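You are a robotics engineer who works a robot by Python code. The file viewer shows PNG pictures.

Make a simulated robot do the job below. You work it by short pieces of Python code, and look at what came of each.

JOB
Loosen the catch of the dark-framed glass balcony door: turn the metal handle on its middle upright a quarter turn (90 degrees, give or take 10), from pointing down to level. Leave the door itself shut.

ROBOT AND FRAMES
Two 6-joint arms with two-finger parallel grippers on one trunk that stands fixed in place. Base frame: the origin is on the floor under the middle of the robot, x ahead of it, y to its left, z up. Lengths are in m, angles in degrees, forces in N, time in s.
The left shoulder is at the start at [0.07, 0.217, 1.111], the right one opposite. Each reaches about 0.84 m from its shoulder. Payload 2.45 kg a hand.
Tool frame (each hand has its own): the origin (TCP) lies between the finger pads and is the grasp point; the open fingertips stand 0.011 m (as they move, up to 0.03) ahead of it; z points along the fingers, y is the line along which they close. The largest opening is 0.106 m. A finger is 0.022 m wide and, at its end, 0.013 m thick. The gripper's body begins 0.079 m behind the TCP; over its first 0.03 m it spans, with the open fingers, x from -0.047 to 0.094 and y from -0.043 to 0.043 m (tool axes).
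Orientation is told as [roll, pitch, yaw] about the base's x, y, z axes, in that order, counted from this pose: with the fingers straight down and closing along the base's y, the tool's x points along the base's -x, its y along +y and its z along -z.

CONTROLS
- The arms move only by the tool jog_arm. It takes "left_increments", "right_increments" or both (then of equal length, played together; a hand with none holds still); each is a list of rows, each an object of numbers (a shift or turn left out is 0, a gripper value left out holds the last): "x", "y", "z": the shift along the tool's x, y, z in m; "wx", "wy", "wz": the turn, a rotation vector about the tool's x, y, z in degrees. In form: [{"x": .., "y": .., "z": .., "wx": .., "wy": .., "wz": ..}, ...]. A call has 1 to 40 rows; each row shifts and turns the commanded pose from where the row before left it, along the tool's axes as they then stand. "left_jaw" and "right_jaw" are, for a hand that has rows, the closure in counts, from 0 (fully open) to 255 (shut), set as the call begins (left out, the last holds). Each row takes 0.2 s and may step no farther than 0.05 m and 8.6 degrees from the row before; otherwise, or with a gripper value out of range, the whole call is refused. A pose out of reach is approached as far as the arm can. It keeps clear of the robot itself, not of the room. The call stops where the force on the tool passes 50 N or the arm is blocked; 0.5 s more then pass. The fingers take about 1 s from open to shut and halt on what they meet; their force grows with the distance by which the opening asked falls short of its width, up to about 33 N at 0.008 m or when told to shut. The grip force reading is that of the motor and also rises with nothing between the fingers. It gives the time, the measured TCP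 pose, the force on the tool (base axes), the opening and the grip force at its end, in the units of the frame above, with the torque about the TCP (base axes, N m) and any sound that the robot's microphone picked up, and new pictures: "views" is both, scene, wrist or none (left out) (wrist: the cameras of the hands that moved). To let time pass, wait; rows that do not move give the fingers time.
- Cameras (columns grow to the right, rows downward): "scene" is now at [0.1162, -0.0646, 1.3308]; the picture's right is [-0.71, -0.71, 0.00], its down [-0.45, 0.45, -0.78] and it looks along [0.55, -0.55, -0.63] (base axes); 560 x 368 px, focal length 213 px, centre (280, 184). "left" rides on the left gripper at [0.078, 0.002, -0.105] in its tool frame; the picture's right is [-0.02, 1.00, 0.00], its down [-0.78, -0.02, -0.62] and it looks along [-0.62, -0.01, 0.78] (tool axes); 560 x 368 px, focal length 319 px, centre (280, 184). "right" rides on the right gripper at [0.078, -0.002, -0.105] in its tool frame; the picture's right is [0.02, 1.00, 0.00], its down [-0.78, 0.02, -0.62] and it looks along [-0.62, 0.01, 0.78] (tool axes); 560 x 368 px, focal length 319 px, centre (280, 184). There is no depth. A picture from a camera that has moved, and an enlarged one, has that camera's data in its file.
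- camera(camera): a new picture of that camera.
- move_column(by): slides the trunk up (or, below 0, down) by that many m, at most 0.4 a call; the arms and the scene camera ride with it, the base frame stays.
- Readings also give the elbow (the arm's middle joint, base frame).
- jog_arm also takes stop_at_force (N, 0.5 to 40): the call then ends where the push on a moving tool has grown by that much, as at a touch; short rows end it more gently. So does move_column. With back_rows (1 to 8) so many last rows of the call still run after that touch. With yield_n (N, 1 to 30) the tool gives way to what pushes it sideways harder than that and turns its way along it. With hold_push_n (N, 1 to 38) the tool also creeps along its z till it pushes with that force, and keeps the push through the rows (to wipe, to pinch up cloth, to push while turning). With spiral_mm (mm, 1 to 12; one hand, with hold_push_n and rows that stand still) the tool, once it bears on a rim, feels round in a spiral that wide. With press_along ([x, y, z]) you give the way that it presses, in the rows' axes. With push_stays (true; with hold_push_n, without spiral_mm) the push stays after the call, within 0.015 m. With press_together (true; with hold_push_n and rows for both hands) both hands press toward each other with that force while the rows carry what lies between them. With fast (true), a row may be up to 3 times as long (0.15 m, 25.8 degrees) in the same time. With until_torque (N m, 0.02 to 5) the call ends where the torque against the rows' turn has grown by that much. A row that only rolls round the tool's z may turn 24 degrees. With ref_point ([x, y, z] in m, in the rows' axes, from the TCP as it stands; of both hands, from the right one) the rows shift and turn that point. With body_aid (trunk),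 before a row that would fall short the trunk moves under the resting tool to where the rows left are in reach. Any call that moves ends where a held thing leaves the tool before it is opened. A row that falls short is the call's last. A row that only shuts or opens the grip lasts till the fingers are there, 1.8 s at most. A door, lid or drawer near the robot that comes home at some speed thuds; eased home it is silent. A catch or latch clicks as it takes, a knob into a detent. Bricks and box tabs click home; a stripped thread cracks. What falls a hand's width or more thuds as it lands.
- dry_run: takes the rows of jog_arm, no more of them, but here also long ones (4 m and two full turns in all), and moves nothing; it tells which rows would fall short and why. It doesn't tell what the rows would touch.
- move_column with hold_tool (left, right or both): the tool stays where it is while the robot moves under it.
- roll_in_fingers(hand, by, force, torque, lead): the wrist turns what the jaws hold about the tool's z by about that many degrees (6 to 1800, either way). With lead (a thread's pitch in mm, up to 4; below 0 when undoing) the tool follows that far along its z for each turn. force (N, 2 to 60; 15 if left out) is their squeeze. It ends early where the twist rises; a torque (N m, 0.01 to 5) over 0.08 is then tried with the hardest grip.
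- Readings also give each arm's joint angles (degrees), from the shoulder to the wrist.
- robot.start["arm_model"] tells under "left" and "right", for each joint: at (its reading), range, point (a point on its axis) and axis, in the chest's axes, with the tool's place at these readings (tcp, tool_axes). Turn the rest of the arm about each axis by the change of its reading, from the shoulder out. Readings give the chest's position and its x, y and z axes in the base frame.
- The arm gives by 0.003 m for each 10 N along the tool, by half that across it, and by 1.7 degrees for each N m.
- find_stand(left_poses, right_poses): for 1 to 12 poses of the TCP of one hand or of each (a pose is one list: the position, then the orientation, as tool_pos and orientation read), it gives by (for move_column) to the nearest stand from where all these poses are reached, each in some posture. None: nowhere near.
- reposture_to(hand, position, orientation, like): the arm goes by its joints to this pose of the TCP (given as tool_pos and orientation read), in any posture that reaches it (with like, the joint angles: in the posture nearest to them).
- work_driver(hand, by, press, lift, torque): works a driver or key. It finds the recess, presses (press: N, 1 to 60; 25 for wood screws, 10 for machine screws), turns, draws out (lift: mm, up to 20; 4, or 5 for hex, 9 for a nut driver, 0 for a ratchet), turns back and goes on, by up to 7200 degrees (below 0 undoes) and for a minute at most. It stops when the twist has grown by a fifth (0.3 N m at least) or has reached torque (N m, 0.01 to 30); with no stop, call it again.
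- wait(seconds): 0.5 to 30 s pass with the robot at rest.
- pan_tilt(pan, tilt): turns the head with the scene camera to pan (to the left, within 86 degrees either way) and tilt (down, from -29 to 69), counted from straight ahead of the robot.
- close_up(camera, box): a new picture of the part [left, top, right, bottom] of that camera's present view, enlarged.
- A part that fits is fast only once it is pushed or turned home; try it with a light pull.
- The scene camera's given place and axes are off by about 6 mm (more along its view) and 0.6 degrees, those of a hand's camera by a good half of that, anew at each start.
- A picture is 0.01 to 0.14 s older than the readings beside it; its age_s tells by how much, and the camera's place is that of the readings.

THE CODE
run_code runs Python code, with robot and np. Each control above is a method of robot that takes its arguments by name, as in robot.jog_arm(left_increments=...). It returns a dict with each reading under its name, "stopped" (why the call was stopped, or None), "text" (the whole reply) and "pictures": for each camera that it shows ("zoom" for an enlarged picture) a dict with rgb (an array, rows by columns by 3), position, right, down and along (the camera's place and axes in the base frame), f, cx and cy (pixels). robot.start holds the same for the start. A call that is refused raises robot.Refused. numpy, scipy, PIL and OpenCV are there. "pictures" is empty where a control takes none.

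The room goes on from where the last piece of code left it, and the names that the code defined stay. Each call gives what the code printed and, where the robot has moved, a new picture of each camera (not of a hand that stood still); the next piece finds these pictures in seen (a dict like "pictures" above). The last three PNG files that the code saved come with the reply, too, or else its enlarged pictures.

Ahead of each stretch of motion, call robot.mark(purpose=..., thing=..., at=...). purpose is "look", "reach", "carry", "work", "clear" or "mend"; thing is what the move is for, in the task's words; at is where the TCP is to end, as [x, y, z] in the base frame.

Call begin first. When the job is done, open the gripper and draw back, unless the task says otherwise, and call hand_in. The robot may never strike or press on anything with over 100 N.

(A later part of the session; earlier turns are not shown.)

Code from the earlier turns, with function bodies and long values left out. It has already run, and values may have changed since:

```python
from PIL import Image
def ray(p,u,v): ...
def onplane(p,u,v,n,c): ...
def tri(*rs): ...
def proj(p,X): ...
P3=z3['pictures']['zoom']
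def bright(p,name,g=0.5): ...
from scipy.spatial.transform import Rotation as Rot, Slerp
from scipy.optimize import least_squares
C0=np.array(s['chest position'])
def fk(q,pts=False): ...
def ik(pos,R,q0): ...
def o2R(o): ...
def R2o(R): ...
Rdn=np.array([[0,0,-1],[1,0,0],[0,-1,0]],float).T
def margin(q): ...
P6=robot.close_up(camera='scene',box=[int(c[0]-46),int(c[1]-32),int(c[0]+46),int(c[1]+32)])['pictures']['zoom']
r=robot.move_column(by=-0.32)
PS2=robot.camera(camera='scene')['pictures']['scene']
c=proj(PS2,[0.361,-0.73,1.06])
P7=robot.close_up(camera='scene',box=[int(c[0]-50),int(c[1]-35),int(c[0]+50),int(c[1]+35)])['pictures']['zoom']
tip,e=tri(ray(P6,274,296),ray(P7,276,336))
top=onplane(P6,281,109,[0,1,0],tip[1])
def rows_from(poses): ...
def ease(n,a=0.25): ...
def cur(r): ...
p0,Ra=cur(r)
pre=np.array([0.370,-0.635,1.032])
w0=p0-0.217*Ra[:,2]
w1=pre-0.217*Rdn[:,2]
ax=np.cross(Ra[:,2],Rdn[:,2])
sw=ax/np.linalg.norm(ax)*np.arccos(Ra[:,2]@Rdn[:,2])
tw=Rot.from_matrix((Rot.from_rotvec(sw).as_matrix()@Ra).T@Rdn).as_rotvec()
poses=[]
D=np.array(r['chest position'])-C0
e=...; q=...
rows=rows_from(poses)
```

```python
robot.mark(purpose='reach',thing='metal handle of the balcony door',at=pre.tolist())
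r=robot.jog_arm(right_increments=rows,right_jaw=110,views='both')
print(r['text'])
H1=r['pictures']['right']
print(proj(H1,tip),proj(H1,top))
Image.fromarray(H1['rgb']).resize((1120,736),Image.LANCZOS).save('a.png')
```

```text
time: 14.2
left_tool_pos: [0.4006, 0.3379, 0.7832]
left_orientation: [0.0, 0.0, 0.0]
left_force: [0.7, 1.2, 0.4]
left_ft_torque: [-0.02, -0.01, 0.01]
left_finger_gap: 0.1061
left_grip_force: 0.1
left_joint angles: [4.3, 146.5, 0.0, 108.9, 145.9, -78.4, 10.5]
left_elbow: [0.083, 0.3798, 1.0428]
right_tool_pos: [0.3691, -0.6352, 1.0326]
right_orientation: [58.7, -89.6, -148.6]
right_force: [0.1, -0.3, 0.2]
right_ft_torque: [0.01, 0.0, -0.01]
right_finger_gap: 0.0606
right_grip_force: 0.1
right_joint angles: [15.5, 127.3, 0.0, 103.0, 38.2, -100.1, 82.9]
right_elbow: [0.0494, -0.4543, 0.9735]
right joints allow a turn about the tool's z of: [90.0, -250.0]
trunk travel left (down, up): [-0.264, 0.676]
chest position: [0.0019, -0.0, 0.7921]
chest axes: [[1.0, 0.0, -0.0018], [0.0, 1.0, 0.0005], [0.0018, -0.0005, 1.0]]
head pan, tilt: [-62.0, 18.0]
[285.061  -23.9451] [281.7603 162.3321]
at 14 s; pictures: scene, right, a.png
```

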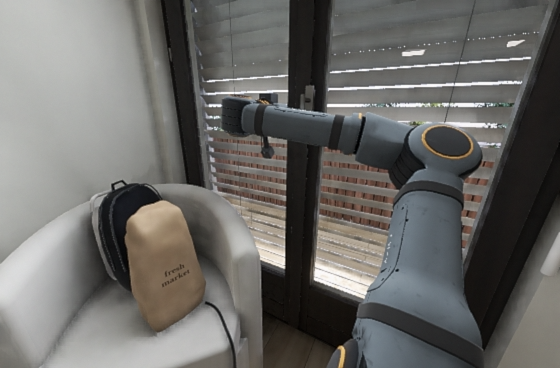

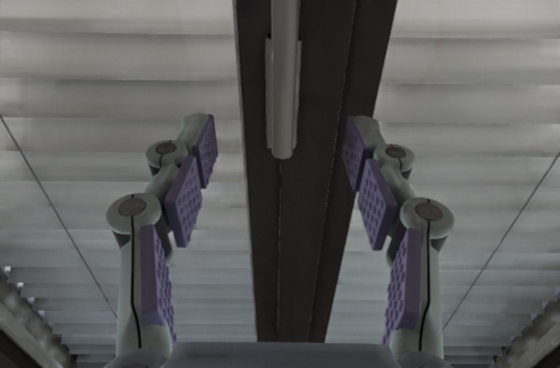

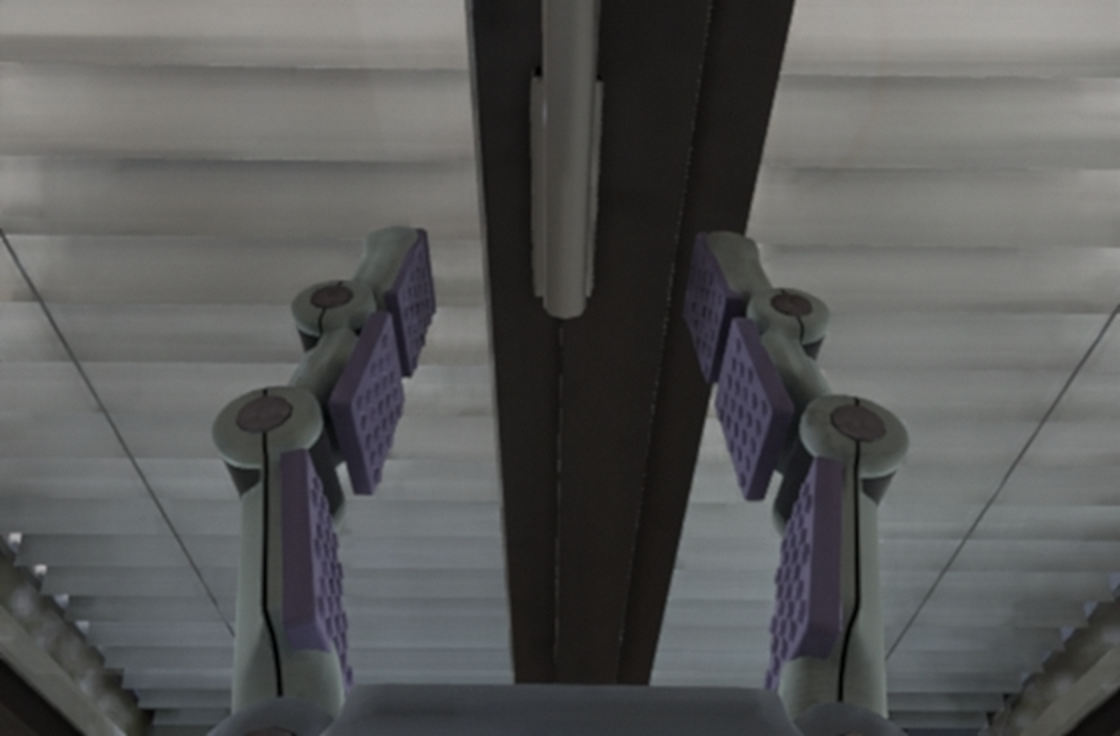

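```python
H2=robot.close_up(camera='right',box=[236,112,330,174])['pictures']['zoom']
H3=robot.close_up(camera='right',box=[236,5,330,67])['pictures']['zoom']
c=proj(r['pictures']['scene'],[0.372,-0.77,1.1])
P8=robot.close_up(camera='scene',box=[int(c[0]-46),int(c[1]-30),int(c[0]+46),int(c[1]+30)])['pictures']['zoom']
bright(H2,'a.png',.6);bright(H3,'b.png',.6);bright(P8,'c.png',.6)
```

```text
at 14 s; pictures: a.png, b.png, c.png
```

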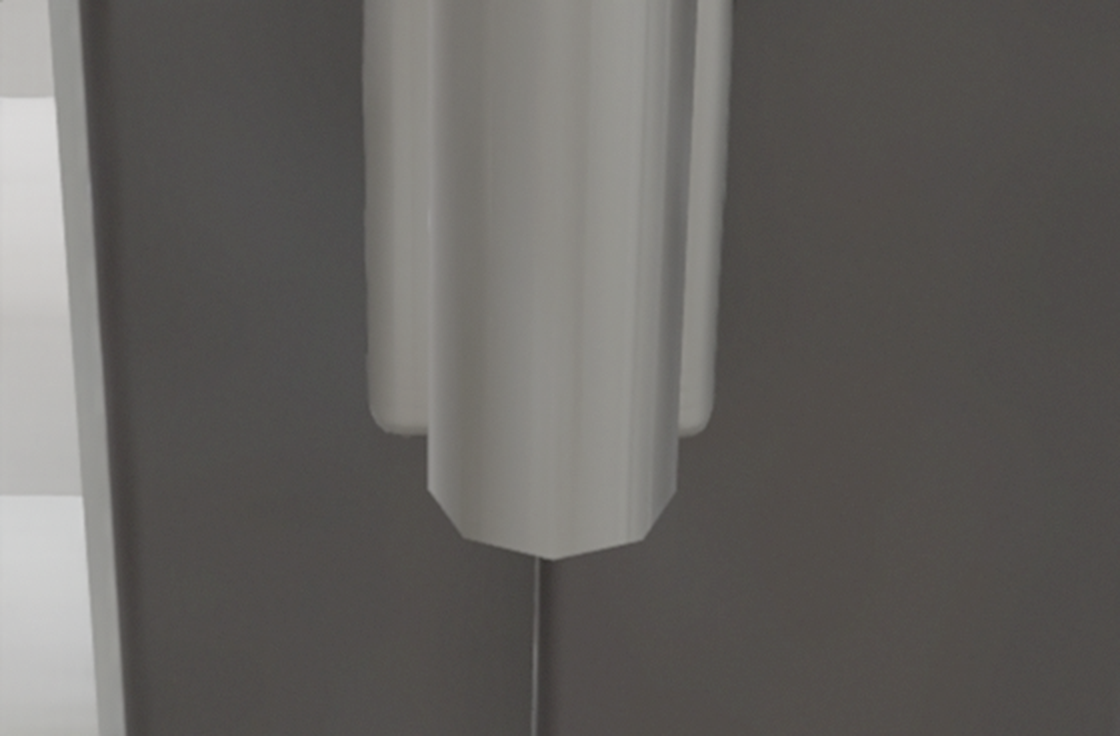

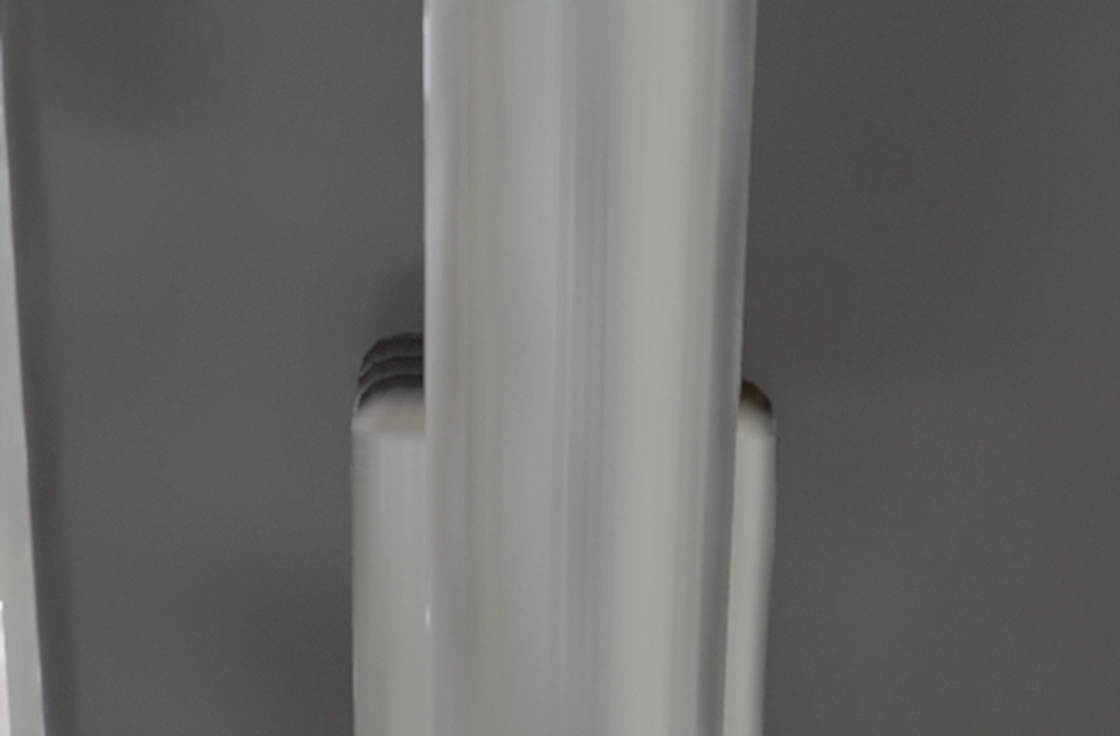

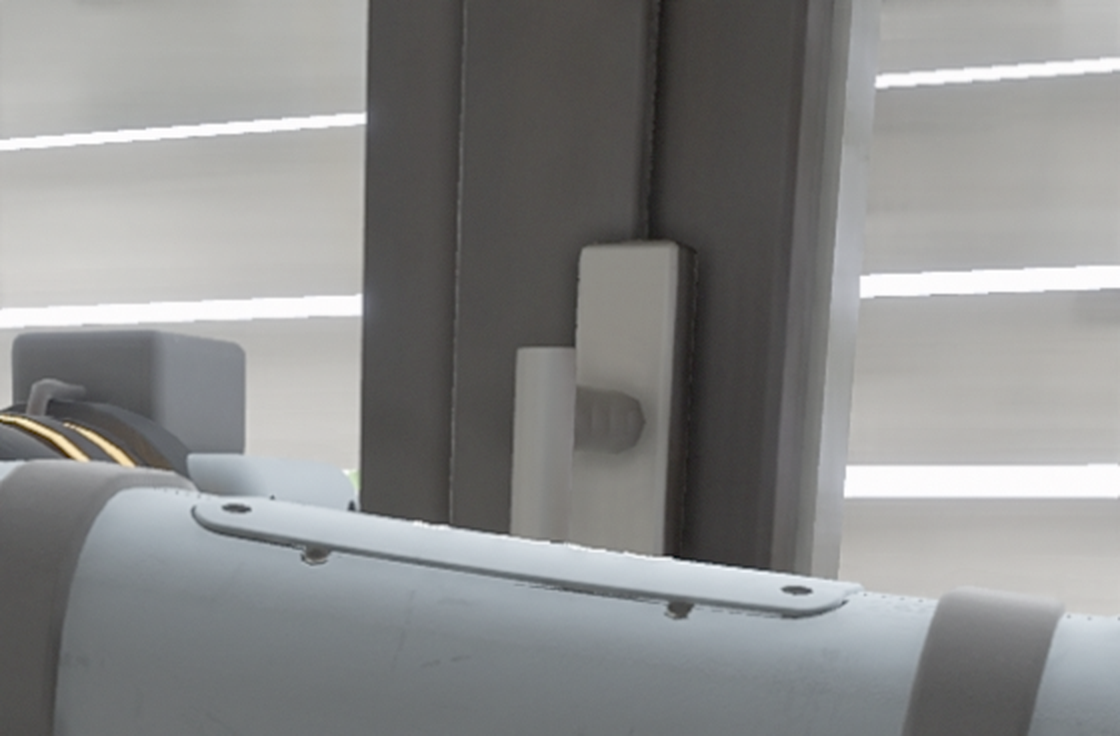

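```python
rt=ray(H2,276,245)
print('top',tri(rt,ray(P6,281,109)),tri(rt,ray(P8,274,175)),tri(ray(P6,281,109),ray(P8,274,175)),tri(rt,ray(P6,281,109),ray(P8,274,175),ray(P3,261,123)),sep='\n')
rp=ray(H2,270,217)
print('plate top',tri(rp,ray(P6,316,39)),tri(rp,ray(P8,315,122)),sep='\n')
rb=ray(H3,282,207)
print('plate bot',tri(rb,ray(P6,309,180)),tri(rb,ray(P3,270,215)),sep='\n')
print('neck',onplane(P8,291,209,[1,0,0],0.372),onplane(P8,307,211,[1,0,0],0.372),onplane(P8,274,175,[1,0,0],0.372),onplane(P8,315,122,[1,0,0],0.372))
# slat direction
for a,b in (((0,32),(550,39)),((0,76),(550,85))):
    A=onplane(H1,*a,[0,1,0],-0.95);B=onplane(H1,*b,[0,1,0],-0.95);print(A,B)
print({a:b for a,b in H1.items() if a!='rgb'})
```

```text
top
(array([ 0.3748, -0.7569,  1.1001]), [np.float64(0.0013925906948929073), np.float64(0.0013925906948929344)])
(array([ 0.3748, -0.7654,  1.106 ]), [np.float64(0.001464492220215461), np.float64(0.0014644922202153646)])
(array([ 0.3698, -0.7456,  1.1051]), [np.float64(0.0015982239287834418), np.float64(0.0015982239287834973)])
(array([ 0.3741, -0.7551,  1.1013]), [np.float64(0.0026740287743219297), np.float64(0.0012530599238466745), np.float64(0.005029247678602491), np.float64(0.0030950463870856194)])
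plate top
(array([ 0.375 , -0.8134,  1.1307]), [np.float64(0.0014144605981585964), np.float64(0.0014144605981585819)])
(array([ 0.3751, -0.8228,  1.1371]), [np.float64(0.0015993923087460067), np.float64(0.0015993923087460284)])
plate bot
(array([ 0.3762, -0.8182,  1.0267]), [np.float64(0.003177161279563993), np.float64(0.0031771612795641023)])
(array([ 0.3754, -0.8157,  1.0256]), [np.float64(0.002265918805550513), np.float64(0.0022659188055505113)])
neck [ 0.372  -0.7805  1.0911] [ 0.372  -0.8043  1.0913] [ 0.372  -0.7552  1.1059] [ 0.372  -0.811   1.1366]
[ 0.0317 -0.95    1.0541] [ 0.7058 -0.95    1.0517]
[ 0.0035 -0.95    1.1082] [ 0.7374 -0.95    1.1095]
{'position': array([ 0.3682, -0.5307,  0.9539]), 'right': array([ 0.9999,  0.0042, -0.0164]), 'down': array([0.0102, 0.6196, 0.785 ]), 'along': array([ 0.0135, -0.785 ,  0.6193]), 'f': 318.6, 'cx': 280.0, 'cy': 184.0, 'age_s': 0.04}
at 14 s; pictures: none, as the robot has not moved
```

```python
def line(r,p1,R1,n):
    p0,Ra=cur(r);w=Rot.from_matrix(Ra.T@R1).as_rotvec()
    return rows_from([(p0+(p1-p0)*t,Ra@Rot.from_rotvec(w*t).as_matrix()) for t in ease(n,0.35)])
gp=np.array([0.3735,-0.752,1.027])
robot.mark(purpose='reach',thing='metal handle of the balcony door',at=gp.tolist())
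r=robot.jog_arm(right_increments=line(r,gp,Rdn,8),views='both')
print(r['text'])
H4=r['pictures']['right']
c=proj(H4,[0.3735,-0.757,1.102]);print(c)
Image.fromarray(H4['rgb']).resize((1120,736),Image.LANCZOS).save('a.png')
```

```text
time: 16.3
left_tool_pos: [0.4006, 0.3376, 0.7833]
left_orientation: [0.0, 0.0, 0.0]
left_force: [0.8, 0.0, 0.1]
left_ft_torque: [-0.03, -0.01, -0.02]
left_finger_gap: 0.1061
left_grip_force: 0.0
left_joint angles: [4.3, 146.5, 0.0, 108.9, 145.9, -78.4, 10.5]
left_elbow: [0.083, 0.3798, 1.0428]
right_tool_pos: [0.3734, -0.7534, 1.0257]
right_orientation: [-56.8, -89.8, -33.0]
right_force: [0.7, -1.0, -0.9]
right_ft_torque: [0.01, -0.04, 0.0]
right_finger_gap: 0.0606
right_grip_force: 0.1
right_joint angles: [13.6, 116.5, 0.0, 84.9, 26.6, -85.3, 74.1]
right_elbow: [0.0672, -0.483, 0.9278]
right joints allow a turn about the tool's z of: [90.0, -240.0]
trunk travel left (down, up): [-0.264, 0.676]
chest position: [0.0019, -0.0003, 0.7921]
chest axes: [[1.0, 0.0, -0.0018], [0.0, 1.0, 0.0008], [0.0018, -0.0008, 1.0]]
head pan, tilt: [-62.0, 18.0]
[273.2904 276.7932]
at 16 s; pictures: scene, right, a.png
```

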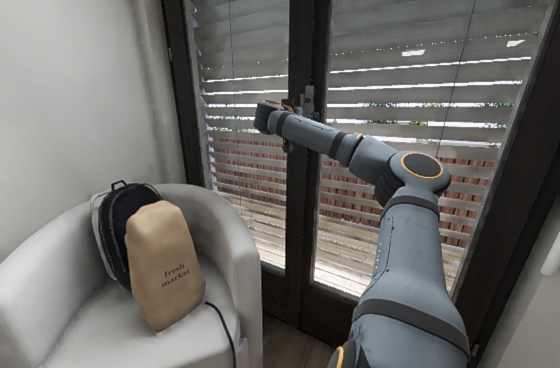

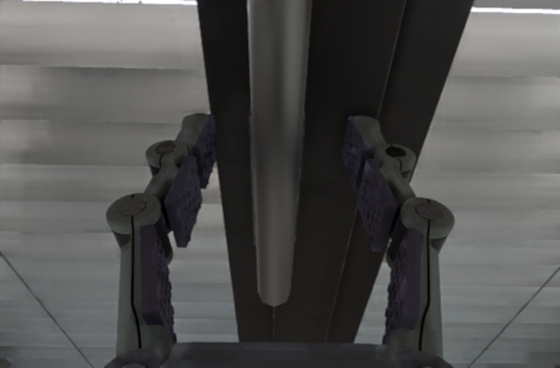

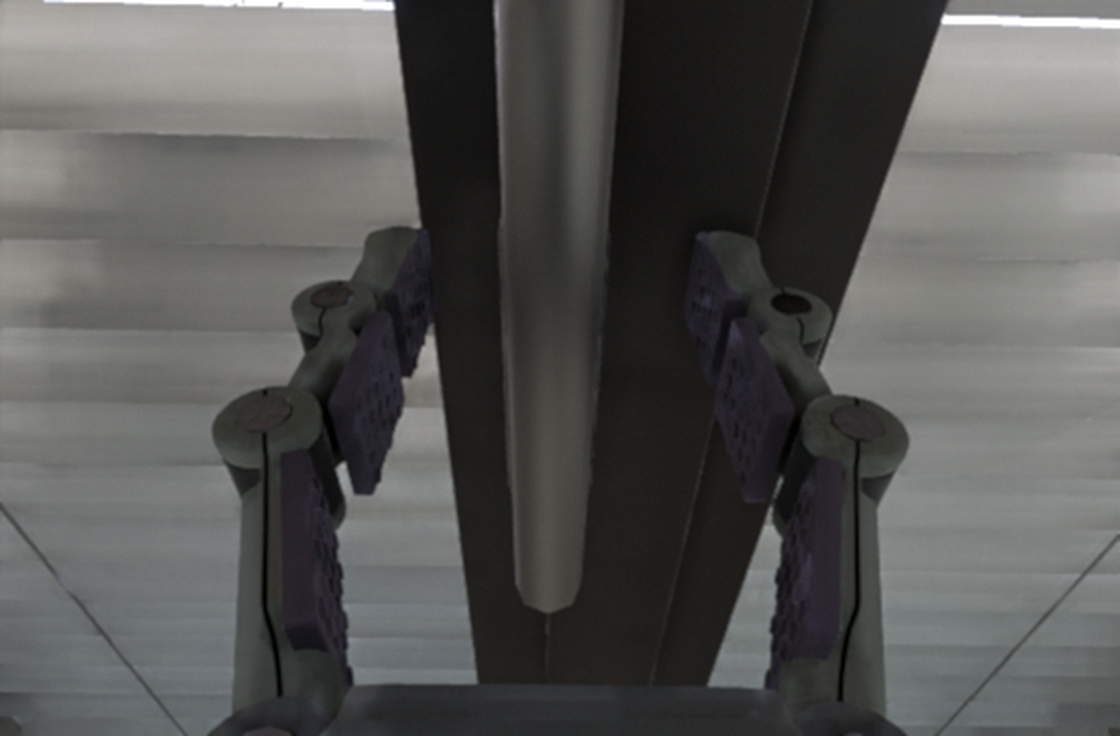

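```python
H5=robot.close_up(camera='right',box=[228,260,322,322])['pictures']['zoom']
bright(H5,'a.png',.6)
print(tri(rt,ray(H4,274.3,291.5)))
print(tri(ray(P6,281,109),ray(H4,274.3,291.5)),tri(ray(P8,274,175),ray(H4,274.3,291.5)))
print({a:b for a,b in H4.items() if a!='rgb'});print({a:b for a,b in H5.items() if a!='rgb'});print({a:b for a,b in H2.items() if a!='rgb'})
```

```text
(array([ 0.3736, -0.7381,  1.0873]), [np.float64(0.0005128606332609085), np.float64(0.0005128606332607663)])
(array([ 0.3736, -0.7489,  1.1036]), [np.float64(0.0006593698377681472), np.float64(0.0006593698377681634)]) (array([ 0.3725, -0.7513,  1.1061]), [np.float64(0.0019702122522822336), np.float64(0.001970212252282293)])
{'position': array([ 0.3732, -0.6474,  0.9475]), 'right': array([ 0.9997,  0.0006, -0.0263]), 'down': array([0.0202, 0.6212, 0.7834]), 'along': array([ 0.0167, -0.7837,  0.6209]), 'f': 318.6, 'cx': 280.0, 'cy': 184.0, 'age_s': 0.019}
{'position': array([ 0.3732, -0.6474,  0.9475]), 'right': array([ 0.9997,  0.0006, -0.0263]), 'down': array([0.0202, 0.6212, 0.7834]), 'along': array([ 0.0167, -0.7837,  0.6209]), 'f': 1891.0, 'cx': 309.7, 'cy': -451.1, 'age_s': 0.019}
{'position': array([ 0.3682, -0.5307,  0.9539]), 'right': array([ 0.9999,  0.0042, -0.0164]), 'down': array([0.0102, 0.6196, 0.785 ]), 'along': array([ 0.0135, -0.785 ,  0.6193]), 'f': 1891.0, 'cx': 262.2, 'cy': 427.4, 'age_s': 0.04}
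at 16 s; pictures: a.png
```

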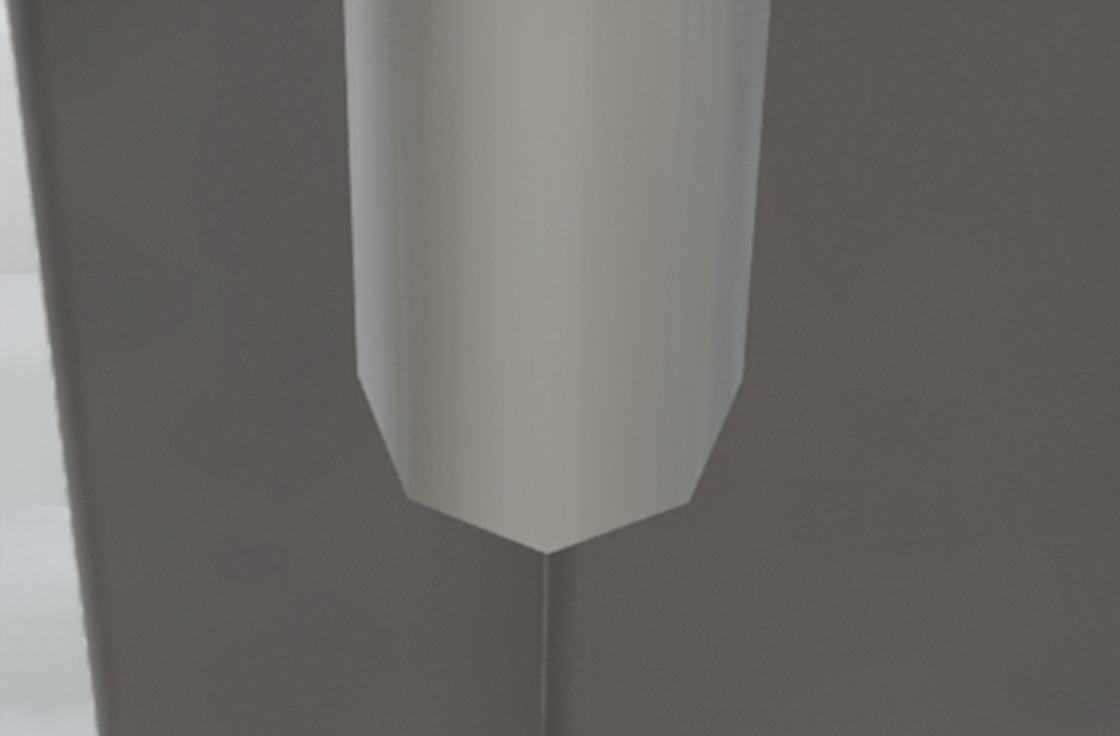

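```python
obs={'top':[('h',H2,276,245),('h',H5,275,188),('s',P6,281,109),('s',P8,274,175),('s',P3,261,123)],
'topL':[('h',H2,214,244.5),('h',H5,178.5,186.5)],'topR':[('h',H2,338,245.5),('h',H5,371.5,189.5)],'topF':[('h',H2,277,280),('h',H5,273.5,276.5)],
'tip':[('s',P6,274,296),('s',P7,276,336),('s',P3,199,335)],
'ptop':[('h',H2,270,217),('s',P6,316,39),('s',P8,315,122)],
'pbot':[('h',H3,282,207),('s',P6,309,180),('s',P3,270,215)]}
names=list(obs)
def cproj(p,X,e):
    Rc=np.array([p['right'],p['down'],p['along']]).T
    v=Rot.from_rotvec(e[3:]).as_matrix().T@(Rc.T@(X-p['position'])-e[:3])
    return v[:2]/v[2]
def res(x):
    E={'h':x[:6],'s':x[6:12]};o=[x[:3]/.0035,x[3:6]/np.radians(.35),x[6:9]/.007,x[9:12]/np.radians(.6)]
    for i,n in enumerate(names):
        X=x[12+3*i:15+3*i]
        for k,p,u,v in obs[n]:
            o.append((cproj(p,X,E[k])-[(u-p['cx'])/p['f'],(v-p['cy'])/p['f']])/0.002)
    return np.concatenate(o)
sol=least_squares(res,np.r_[np.zeros(12),np.tile([0.373,-0.75,1.08],len(names))],x_scale=0.01)
print(sol.cost,sol.x[:3],np.degrees(sol.x[3:6]),sol.x[6:9],np.degrees(sol.x[9:12]))
for i,n in enumerate(names):print(n,sol.x[12+3*i:15+3*i])
p,R=cur(r)
for uv in [(428,230),(437,305),(412,375),(395,295),(390,312),(404,400),(372,492),(350,405)]:
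    X=onplane(H4,uv[0]/2,uv[1]/2,R[:,1],R[:,1]@p-0.0303);print(uv,R.T@(X-p))
```

```text
3.316017981940886 [-0.0017  0.0014  0.0006] [-0.101   0.2963  0.2689] [-0.0037  0.0079 -0.0016] [-0.7002 -0.13   -0.5069]
top [ 0.3729 -0.7376  1.0895]
topL [ 0.3649 -0.7376  1.0893]
topR [ 0.381  -0.7373  1.0892]
topF [ 0.3729 -0.7295  1.0894]
tip [ 0.3728 -0.7379  0.9589]
ptop [ 0.3734 -0.7928  1.1196]
pbot [ 0.373  -0.7914  1.0206]
(428, 230) [ 0.0079 -0.0303  0.0354]
(437, 305) [-0.0139 -0.0303  0.0358]
(412, 375) [-0.0105 -0.0303  0.0024]
(395, 295) [ 0.012  -0.0303 -0.0007]
(390, 312) [ 0.0113 -0.0303 -0.0057]
(404, 400) [-0.0101 -0.0303 -0.0064]
(372, 492) [-0.0076 -0.0303 -0.0331]
(350, 405) [ 0.0128 -0.0303 -0.0335]
at 16 s; pictures: none, as the robot has not moved
```

```python
piv=np.array([0.373,-0.7315,1.0745]);gp=np.array([0.373,-0.7315,1.0205])
q=np.array(r['right_joint angles']);ok=True
for a in range(0,101,10):
    Ry=Rot.from_rotvec([0,np.radians(a),0]).as_matrix()
    q,e=ik(piv+Ry@(gp-piv)-D,Ry@Rdn,q);print(a,q.round(0),round(e,4));ok&=e<1e-3 and q[1]>100
if ok:
    robot.mark(purpose='reach',thing='metal handle of the balcony door',at=gp.tolist())
    r=robot.jog_arm(right_increments=line(r,gp,Rdn,3),right_jaw=175)
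    r=robot.jog_arm(right_increments=[{}],right_jaw=255,views='wrist')
    print(r['text'])
```

```text
0 [ 15. 116.   0.  89.  26. -89.  75.] 0.0
10 [ 19. 112.   0.  91.  22. -91.  61.] 0.0
20 [ 23. 109.   0.  92.  19. -92.  48.] 0.0
30 [ 27. 106.   0.  93.  16. -93.  34.] 0.0
40 [ 30. 104.   0.  94.  14. -93.  21.] 0.0
50 [ 32. 103.   0.  94.  13. -94.   9.] 0.0
60 [ 32. 105.   0.  93.  15. -93.  -1.] 0.0
70 [ 31. 107.   0.  93.  17. -93. -11.] 0.0
80 [ 30. 111.   0.  92.  21. -91. -19.] 0.0
90 [ 28. 114.   0.  90.  24. -90. -28.] 0.0
100 [ 25. 118.   0.  88.  28. -89. -36.] 0.0
time: 18.2
left_tool_pos: [0.4005, 0.3376, 0.7833]
left_orientation: [0.0, 0.0, 0.0]
left_force: [-0.4, -0.8, -0.1]
left_mean force: [0.03, -0.06, 0.24]
left_ft_torque: [0.0, -0.01, 0.01]
left_finger_gap: 0.1061
left_grip_force: 0.0
left_joint angles: [4.3, 146.5, 0.0, 108.9, 145.9, -78.4, 10.5]
left_elbow: [0.083, 0.3798, 1.0428]
right_tool_pos: [0.3719, -0.7312, 1.0197]
right_orientation: [-167.1, -89.7, 76.7]
right_force: [-0.6, -0.2, 0.2]
right_mean force: [-0.39, 0.21, 0.04]
right_ft_torque: [0.05, 0.01, -0.02]
right_finger_gap: 0.0152
right_grip_force: 32.8
right_joint angles: [15.7, 115.0, 0.0, 90.0, 24.6, -90.2, 74.3]
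right_elbow: [0.0647, -0.4872, 0.9214]
right joints allow a turn about the tool's z of: [90.0, -240.0]
trunk travel left (down, up): [-0.264, 0.676]
chest position: [0.0018, -0.0002, 0.7921]
chest axes: [[1.0, -0.0001, -0.0017], [0.0001, 1.0, 0.0008], [0.0017, -0.0008, 1.0]]
head pan, tilt: [-62.0, 18.0]
at 18 s; pictures: scene, right
```

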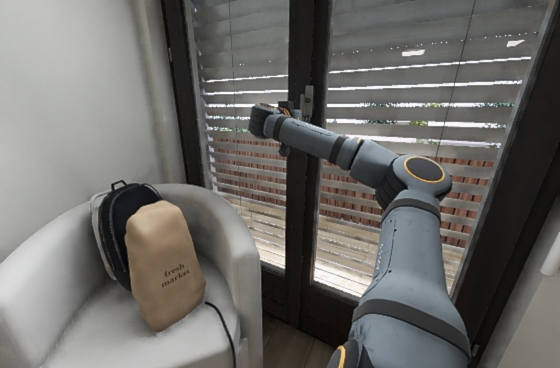

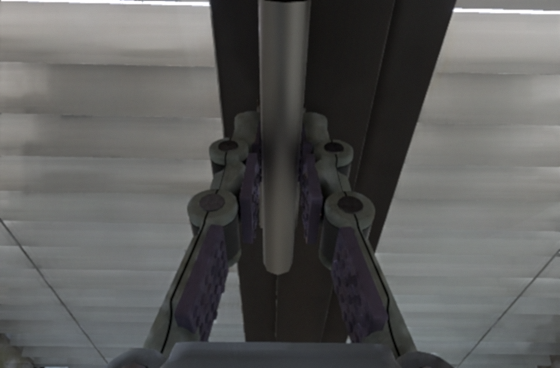

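```python
pg,Rg=cur(r)
robot.mark(purpose='work',thing='metal handle of the balcony door',at=[0.373-0.054,-0.7315,1.0745])
r=robot.jog_arm(right_increments=[{'wz':-w} for w in (2,3,5,5,5,5,5)],ref_point=[-0.0545,0,0],stop_at_force=20,views='both')
def rep(r):
    print('\n'.join(l for l in r['text'].split('\n') if not l.startswith(('left','chest','trunk','head'))))
    print('stopped',r['stopped'],'turn',np.degrees(Rot.from_matrix(cur(r)[1]@Rdn.T).as_rotvec()))
rep(r)
```

```text
time: 20.3
right_tool_pos: [0.3452, -0.7314, 1.0281]
right_orientation: [-90.2, -60.6, 0.3]
right_force: [-1.7, 3.7, -7.8]
right_ft_torque: [-0.05, -0.35, 0.04]
right_finger_gap: 0.0152
right_grip_force: 32.8
right_joint angles: [29.0, 104.0, 0.0, 93.8, 13.9, -93.6, 32.8]
right_elbow: [0.0622, -0.5035, 0.8706]
right joints allow a turn about the tool's z of: [140.0, -200.0]
stopped None turn [-0.1283 29.3997  0.0978]
at 20 s; pictures: scene, right
```

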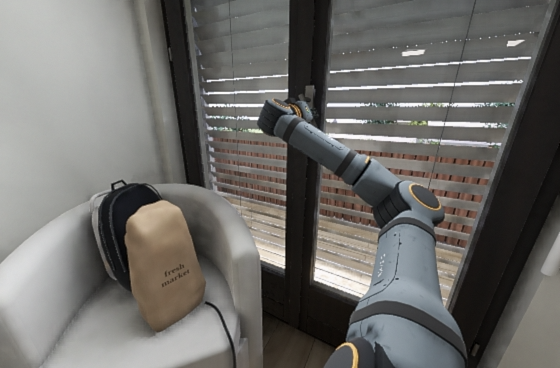

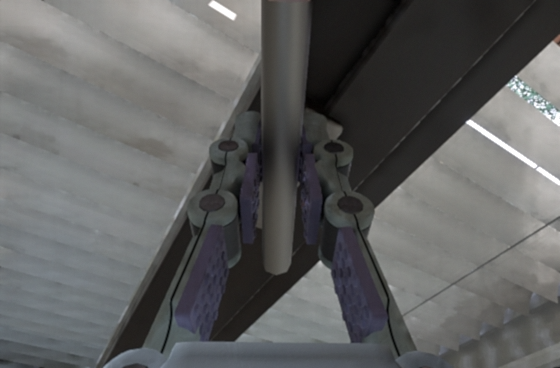

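```python
r=robot.jog_arm(right_increments=[{'wz':-w} for w in (3,5,5,5,5,5,5,5,5,5,5,4,3,1)],ref_point=[-0.055,0,0],stop_at_force=20,views='both')
rep(r)
```

```text
time: 23.9
right_tool_pos: [0.3165, -0.7306, 1.0754]
right_orientation: [-89.9, 0.5, -0.2]
right_force: [-6.4, 1.4, -13.1]
right_ft_torque: [-0.02, -0.35, 0.03]
right_finger_gap: 0.0152
right_grip_force: 33.4
right_joint angles: [28.2, 114.6, 0.0, 90.5, 24.4, -90.6, -28.4]
right_elbow: [0.0365, -0.4881, 0.912]
right joints allow a turn about the tool's z of: [200.0, -140.0]
stopped None turn [ 0.2369 90.4997 -0.0783]
at 24 s; pictures: scene, right
```

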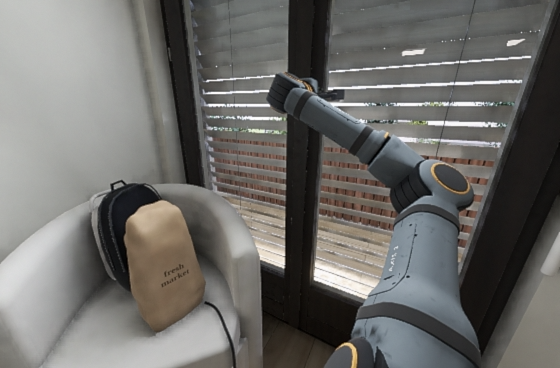

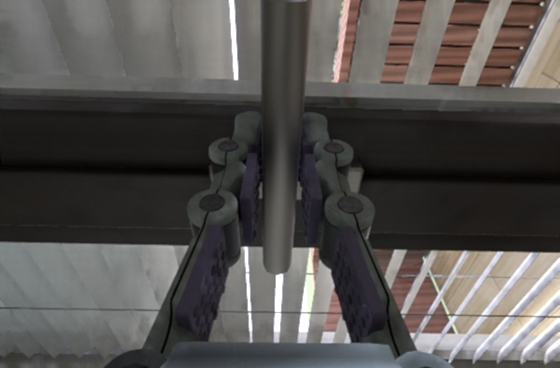

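```python
H6=r['pictures']['right']
A=onplane(H6,286,5,[0,1,0],-0.738);B=onplane(H6,276.5,260,[0,1,0],-0.738)
ang=np.degrees(np.arctan2(-(A-B)[0],-(A-B)[2]));print(A,B,ang)
if abs(ang-90)<4:
    p,R=cur(r);back=p+np.array([0,0.11,0])
    print(robot.dry_run(right_increments=line(r,back,R,7))['text'])
    robot.mark(purpose='clear',thing='metal handle of the balcony door',at=back.tolist())
    r=robot.jog_arm(right_increments=[{}],right_jaw=90)
    rep(r)
    r=robot.jog_arm(right_increments=line(r,back,R,7),right_jaw=0,views='both')
    rep(r)
```

```text
[ 0.2572 -0.738   1.0757] [ 0.382  -0.738   1.0757] 90.00928515721147
every row is in reach
time: 25.4
right_tool_pos: [0.3166, -0.7294, 1.0766]
right_orientation: [-89.9, 0.6, -0.2]
right_force: [0.0, 0.1, 0.7]
right_mean force: [-2.12, 0.09, -3.43]
right_ft_torque: [0.01, 0.0, 0.02]
right_finger_gap: 0.068
right_grip_force: 0.0
right_joint angles: [28.2, 114.6, 0.0, 90.3, 24.5, -90.6, -28.5]
right_elbow: [0.0394, -0.4887, 0.9136]
right joints allow a turn about the tool's z of: [200.0, -140.0]
stopped None turn [ 0.2372 90.5997 -0.0782]
time: 27.3
right_tool_pos: [0.3159, -0.6224, 1.0757]
right_orientation: [-90.1, 1.0, -0.3]
right_force: [0.1, 0.4, 0.1]
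right_ft_torque: [0.01, 0.02, 0.03]
right_finger_gap: 0.1059
right_grip_force: 0.1
right_joint angles: [26.7, 127.3, 0.0, 106.2, 38.1, -103.1, -17.7]
right_elbow: [0.0172, -0.4531, 0.9678]
right joints allow a turn about the tool's z of: [190.0, -150.0]
stopped None turn [ 0.1588 91.     -0.3122]
at 27 s; pictures: scene, right
```

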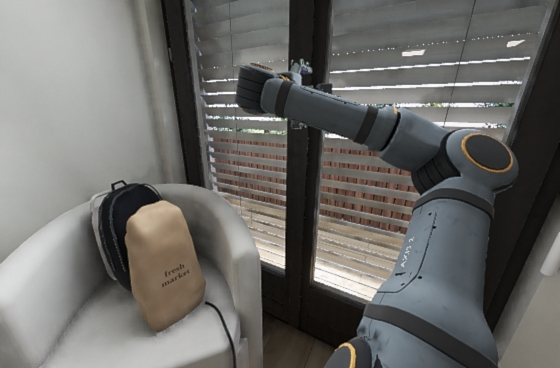

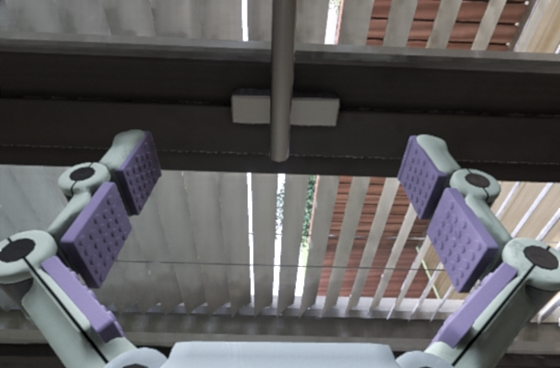

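```python
H7=robot.camera(camera='right')['pictures']['right']
A=onplane(H7,284,2,[0,1,0],-0.738);B=onplane(H7,279.5,155,[0,1,0],-0.738)
print(A,B,np.degrees(np.arctan2(-(A-B)[0],-(A-B)[2])))
print('plate ends expected',proj(H7,[0.3734,-0.7928,1.1196]),proj(H7,[0.373,-0.7914,1.0206]))
S9=robot.camera(camera='scene')['pictures']['scene']
Image.fromarray(H7['rgb']).resize((1120,736),Image.LANCZOS).save('a.png')
im=np.hstack([PS2['rgb'][180:368,240:380],S9['rgb'][180:368,240:380]])
Image.fromarray((255*(im/255.)**.6).astype(np.uint8)).resize((1120,752),Image.LANCZOS).save('b.png')
```

```text
[ 0.2723 -0.738   1.0747] [ 0.3832 -0.738   1.0732] 90.77221025551125
plate ends expected [230.6217 112.7191] [335.8287 116.8435]
at 27 s; pictures: a.png, b.png
```

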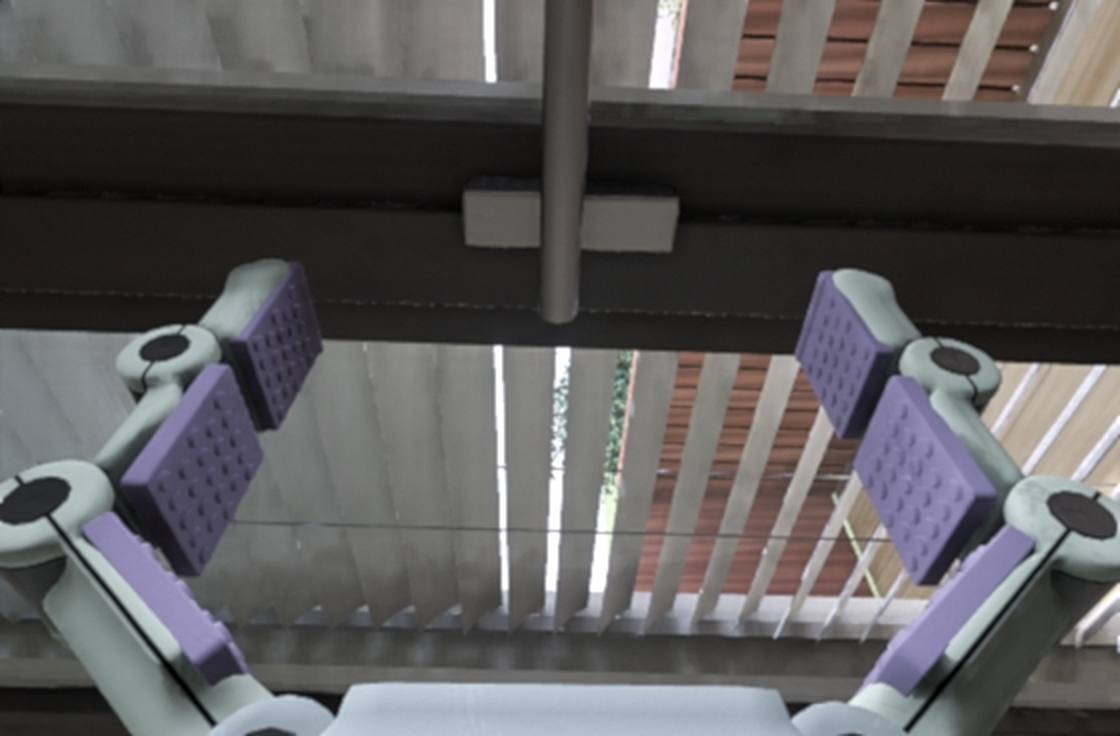

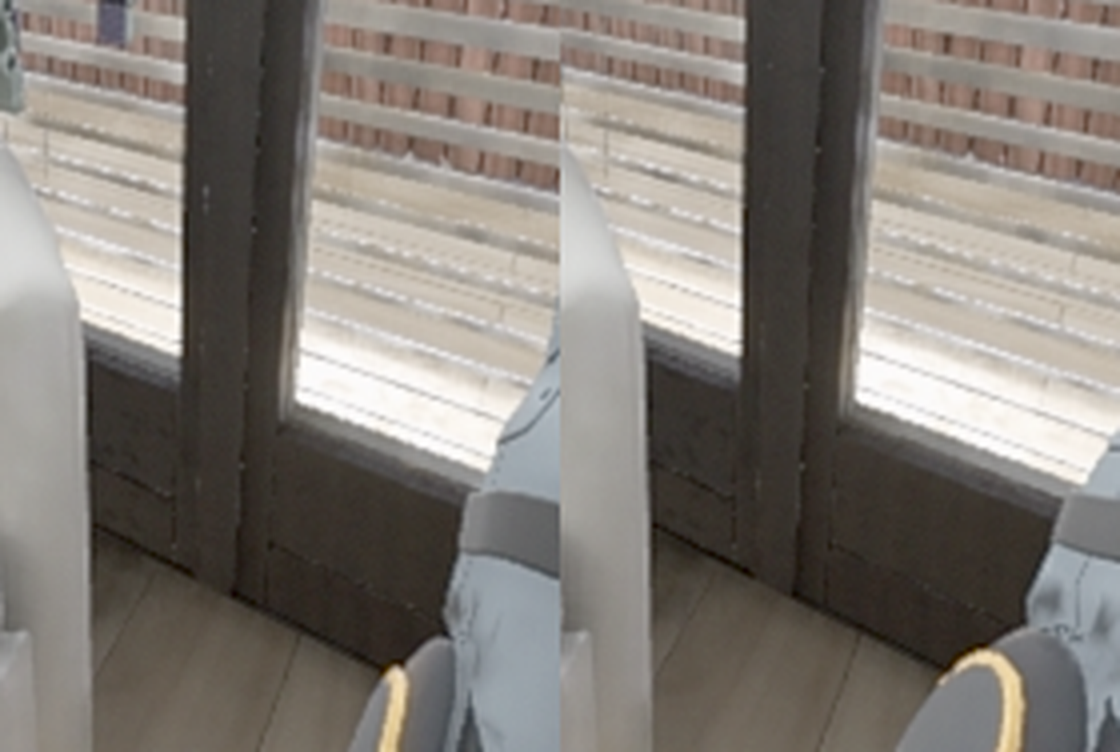

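Request:
hand_in()

```text
Handed in.
```

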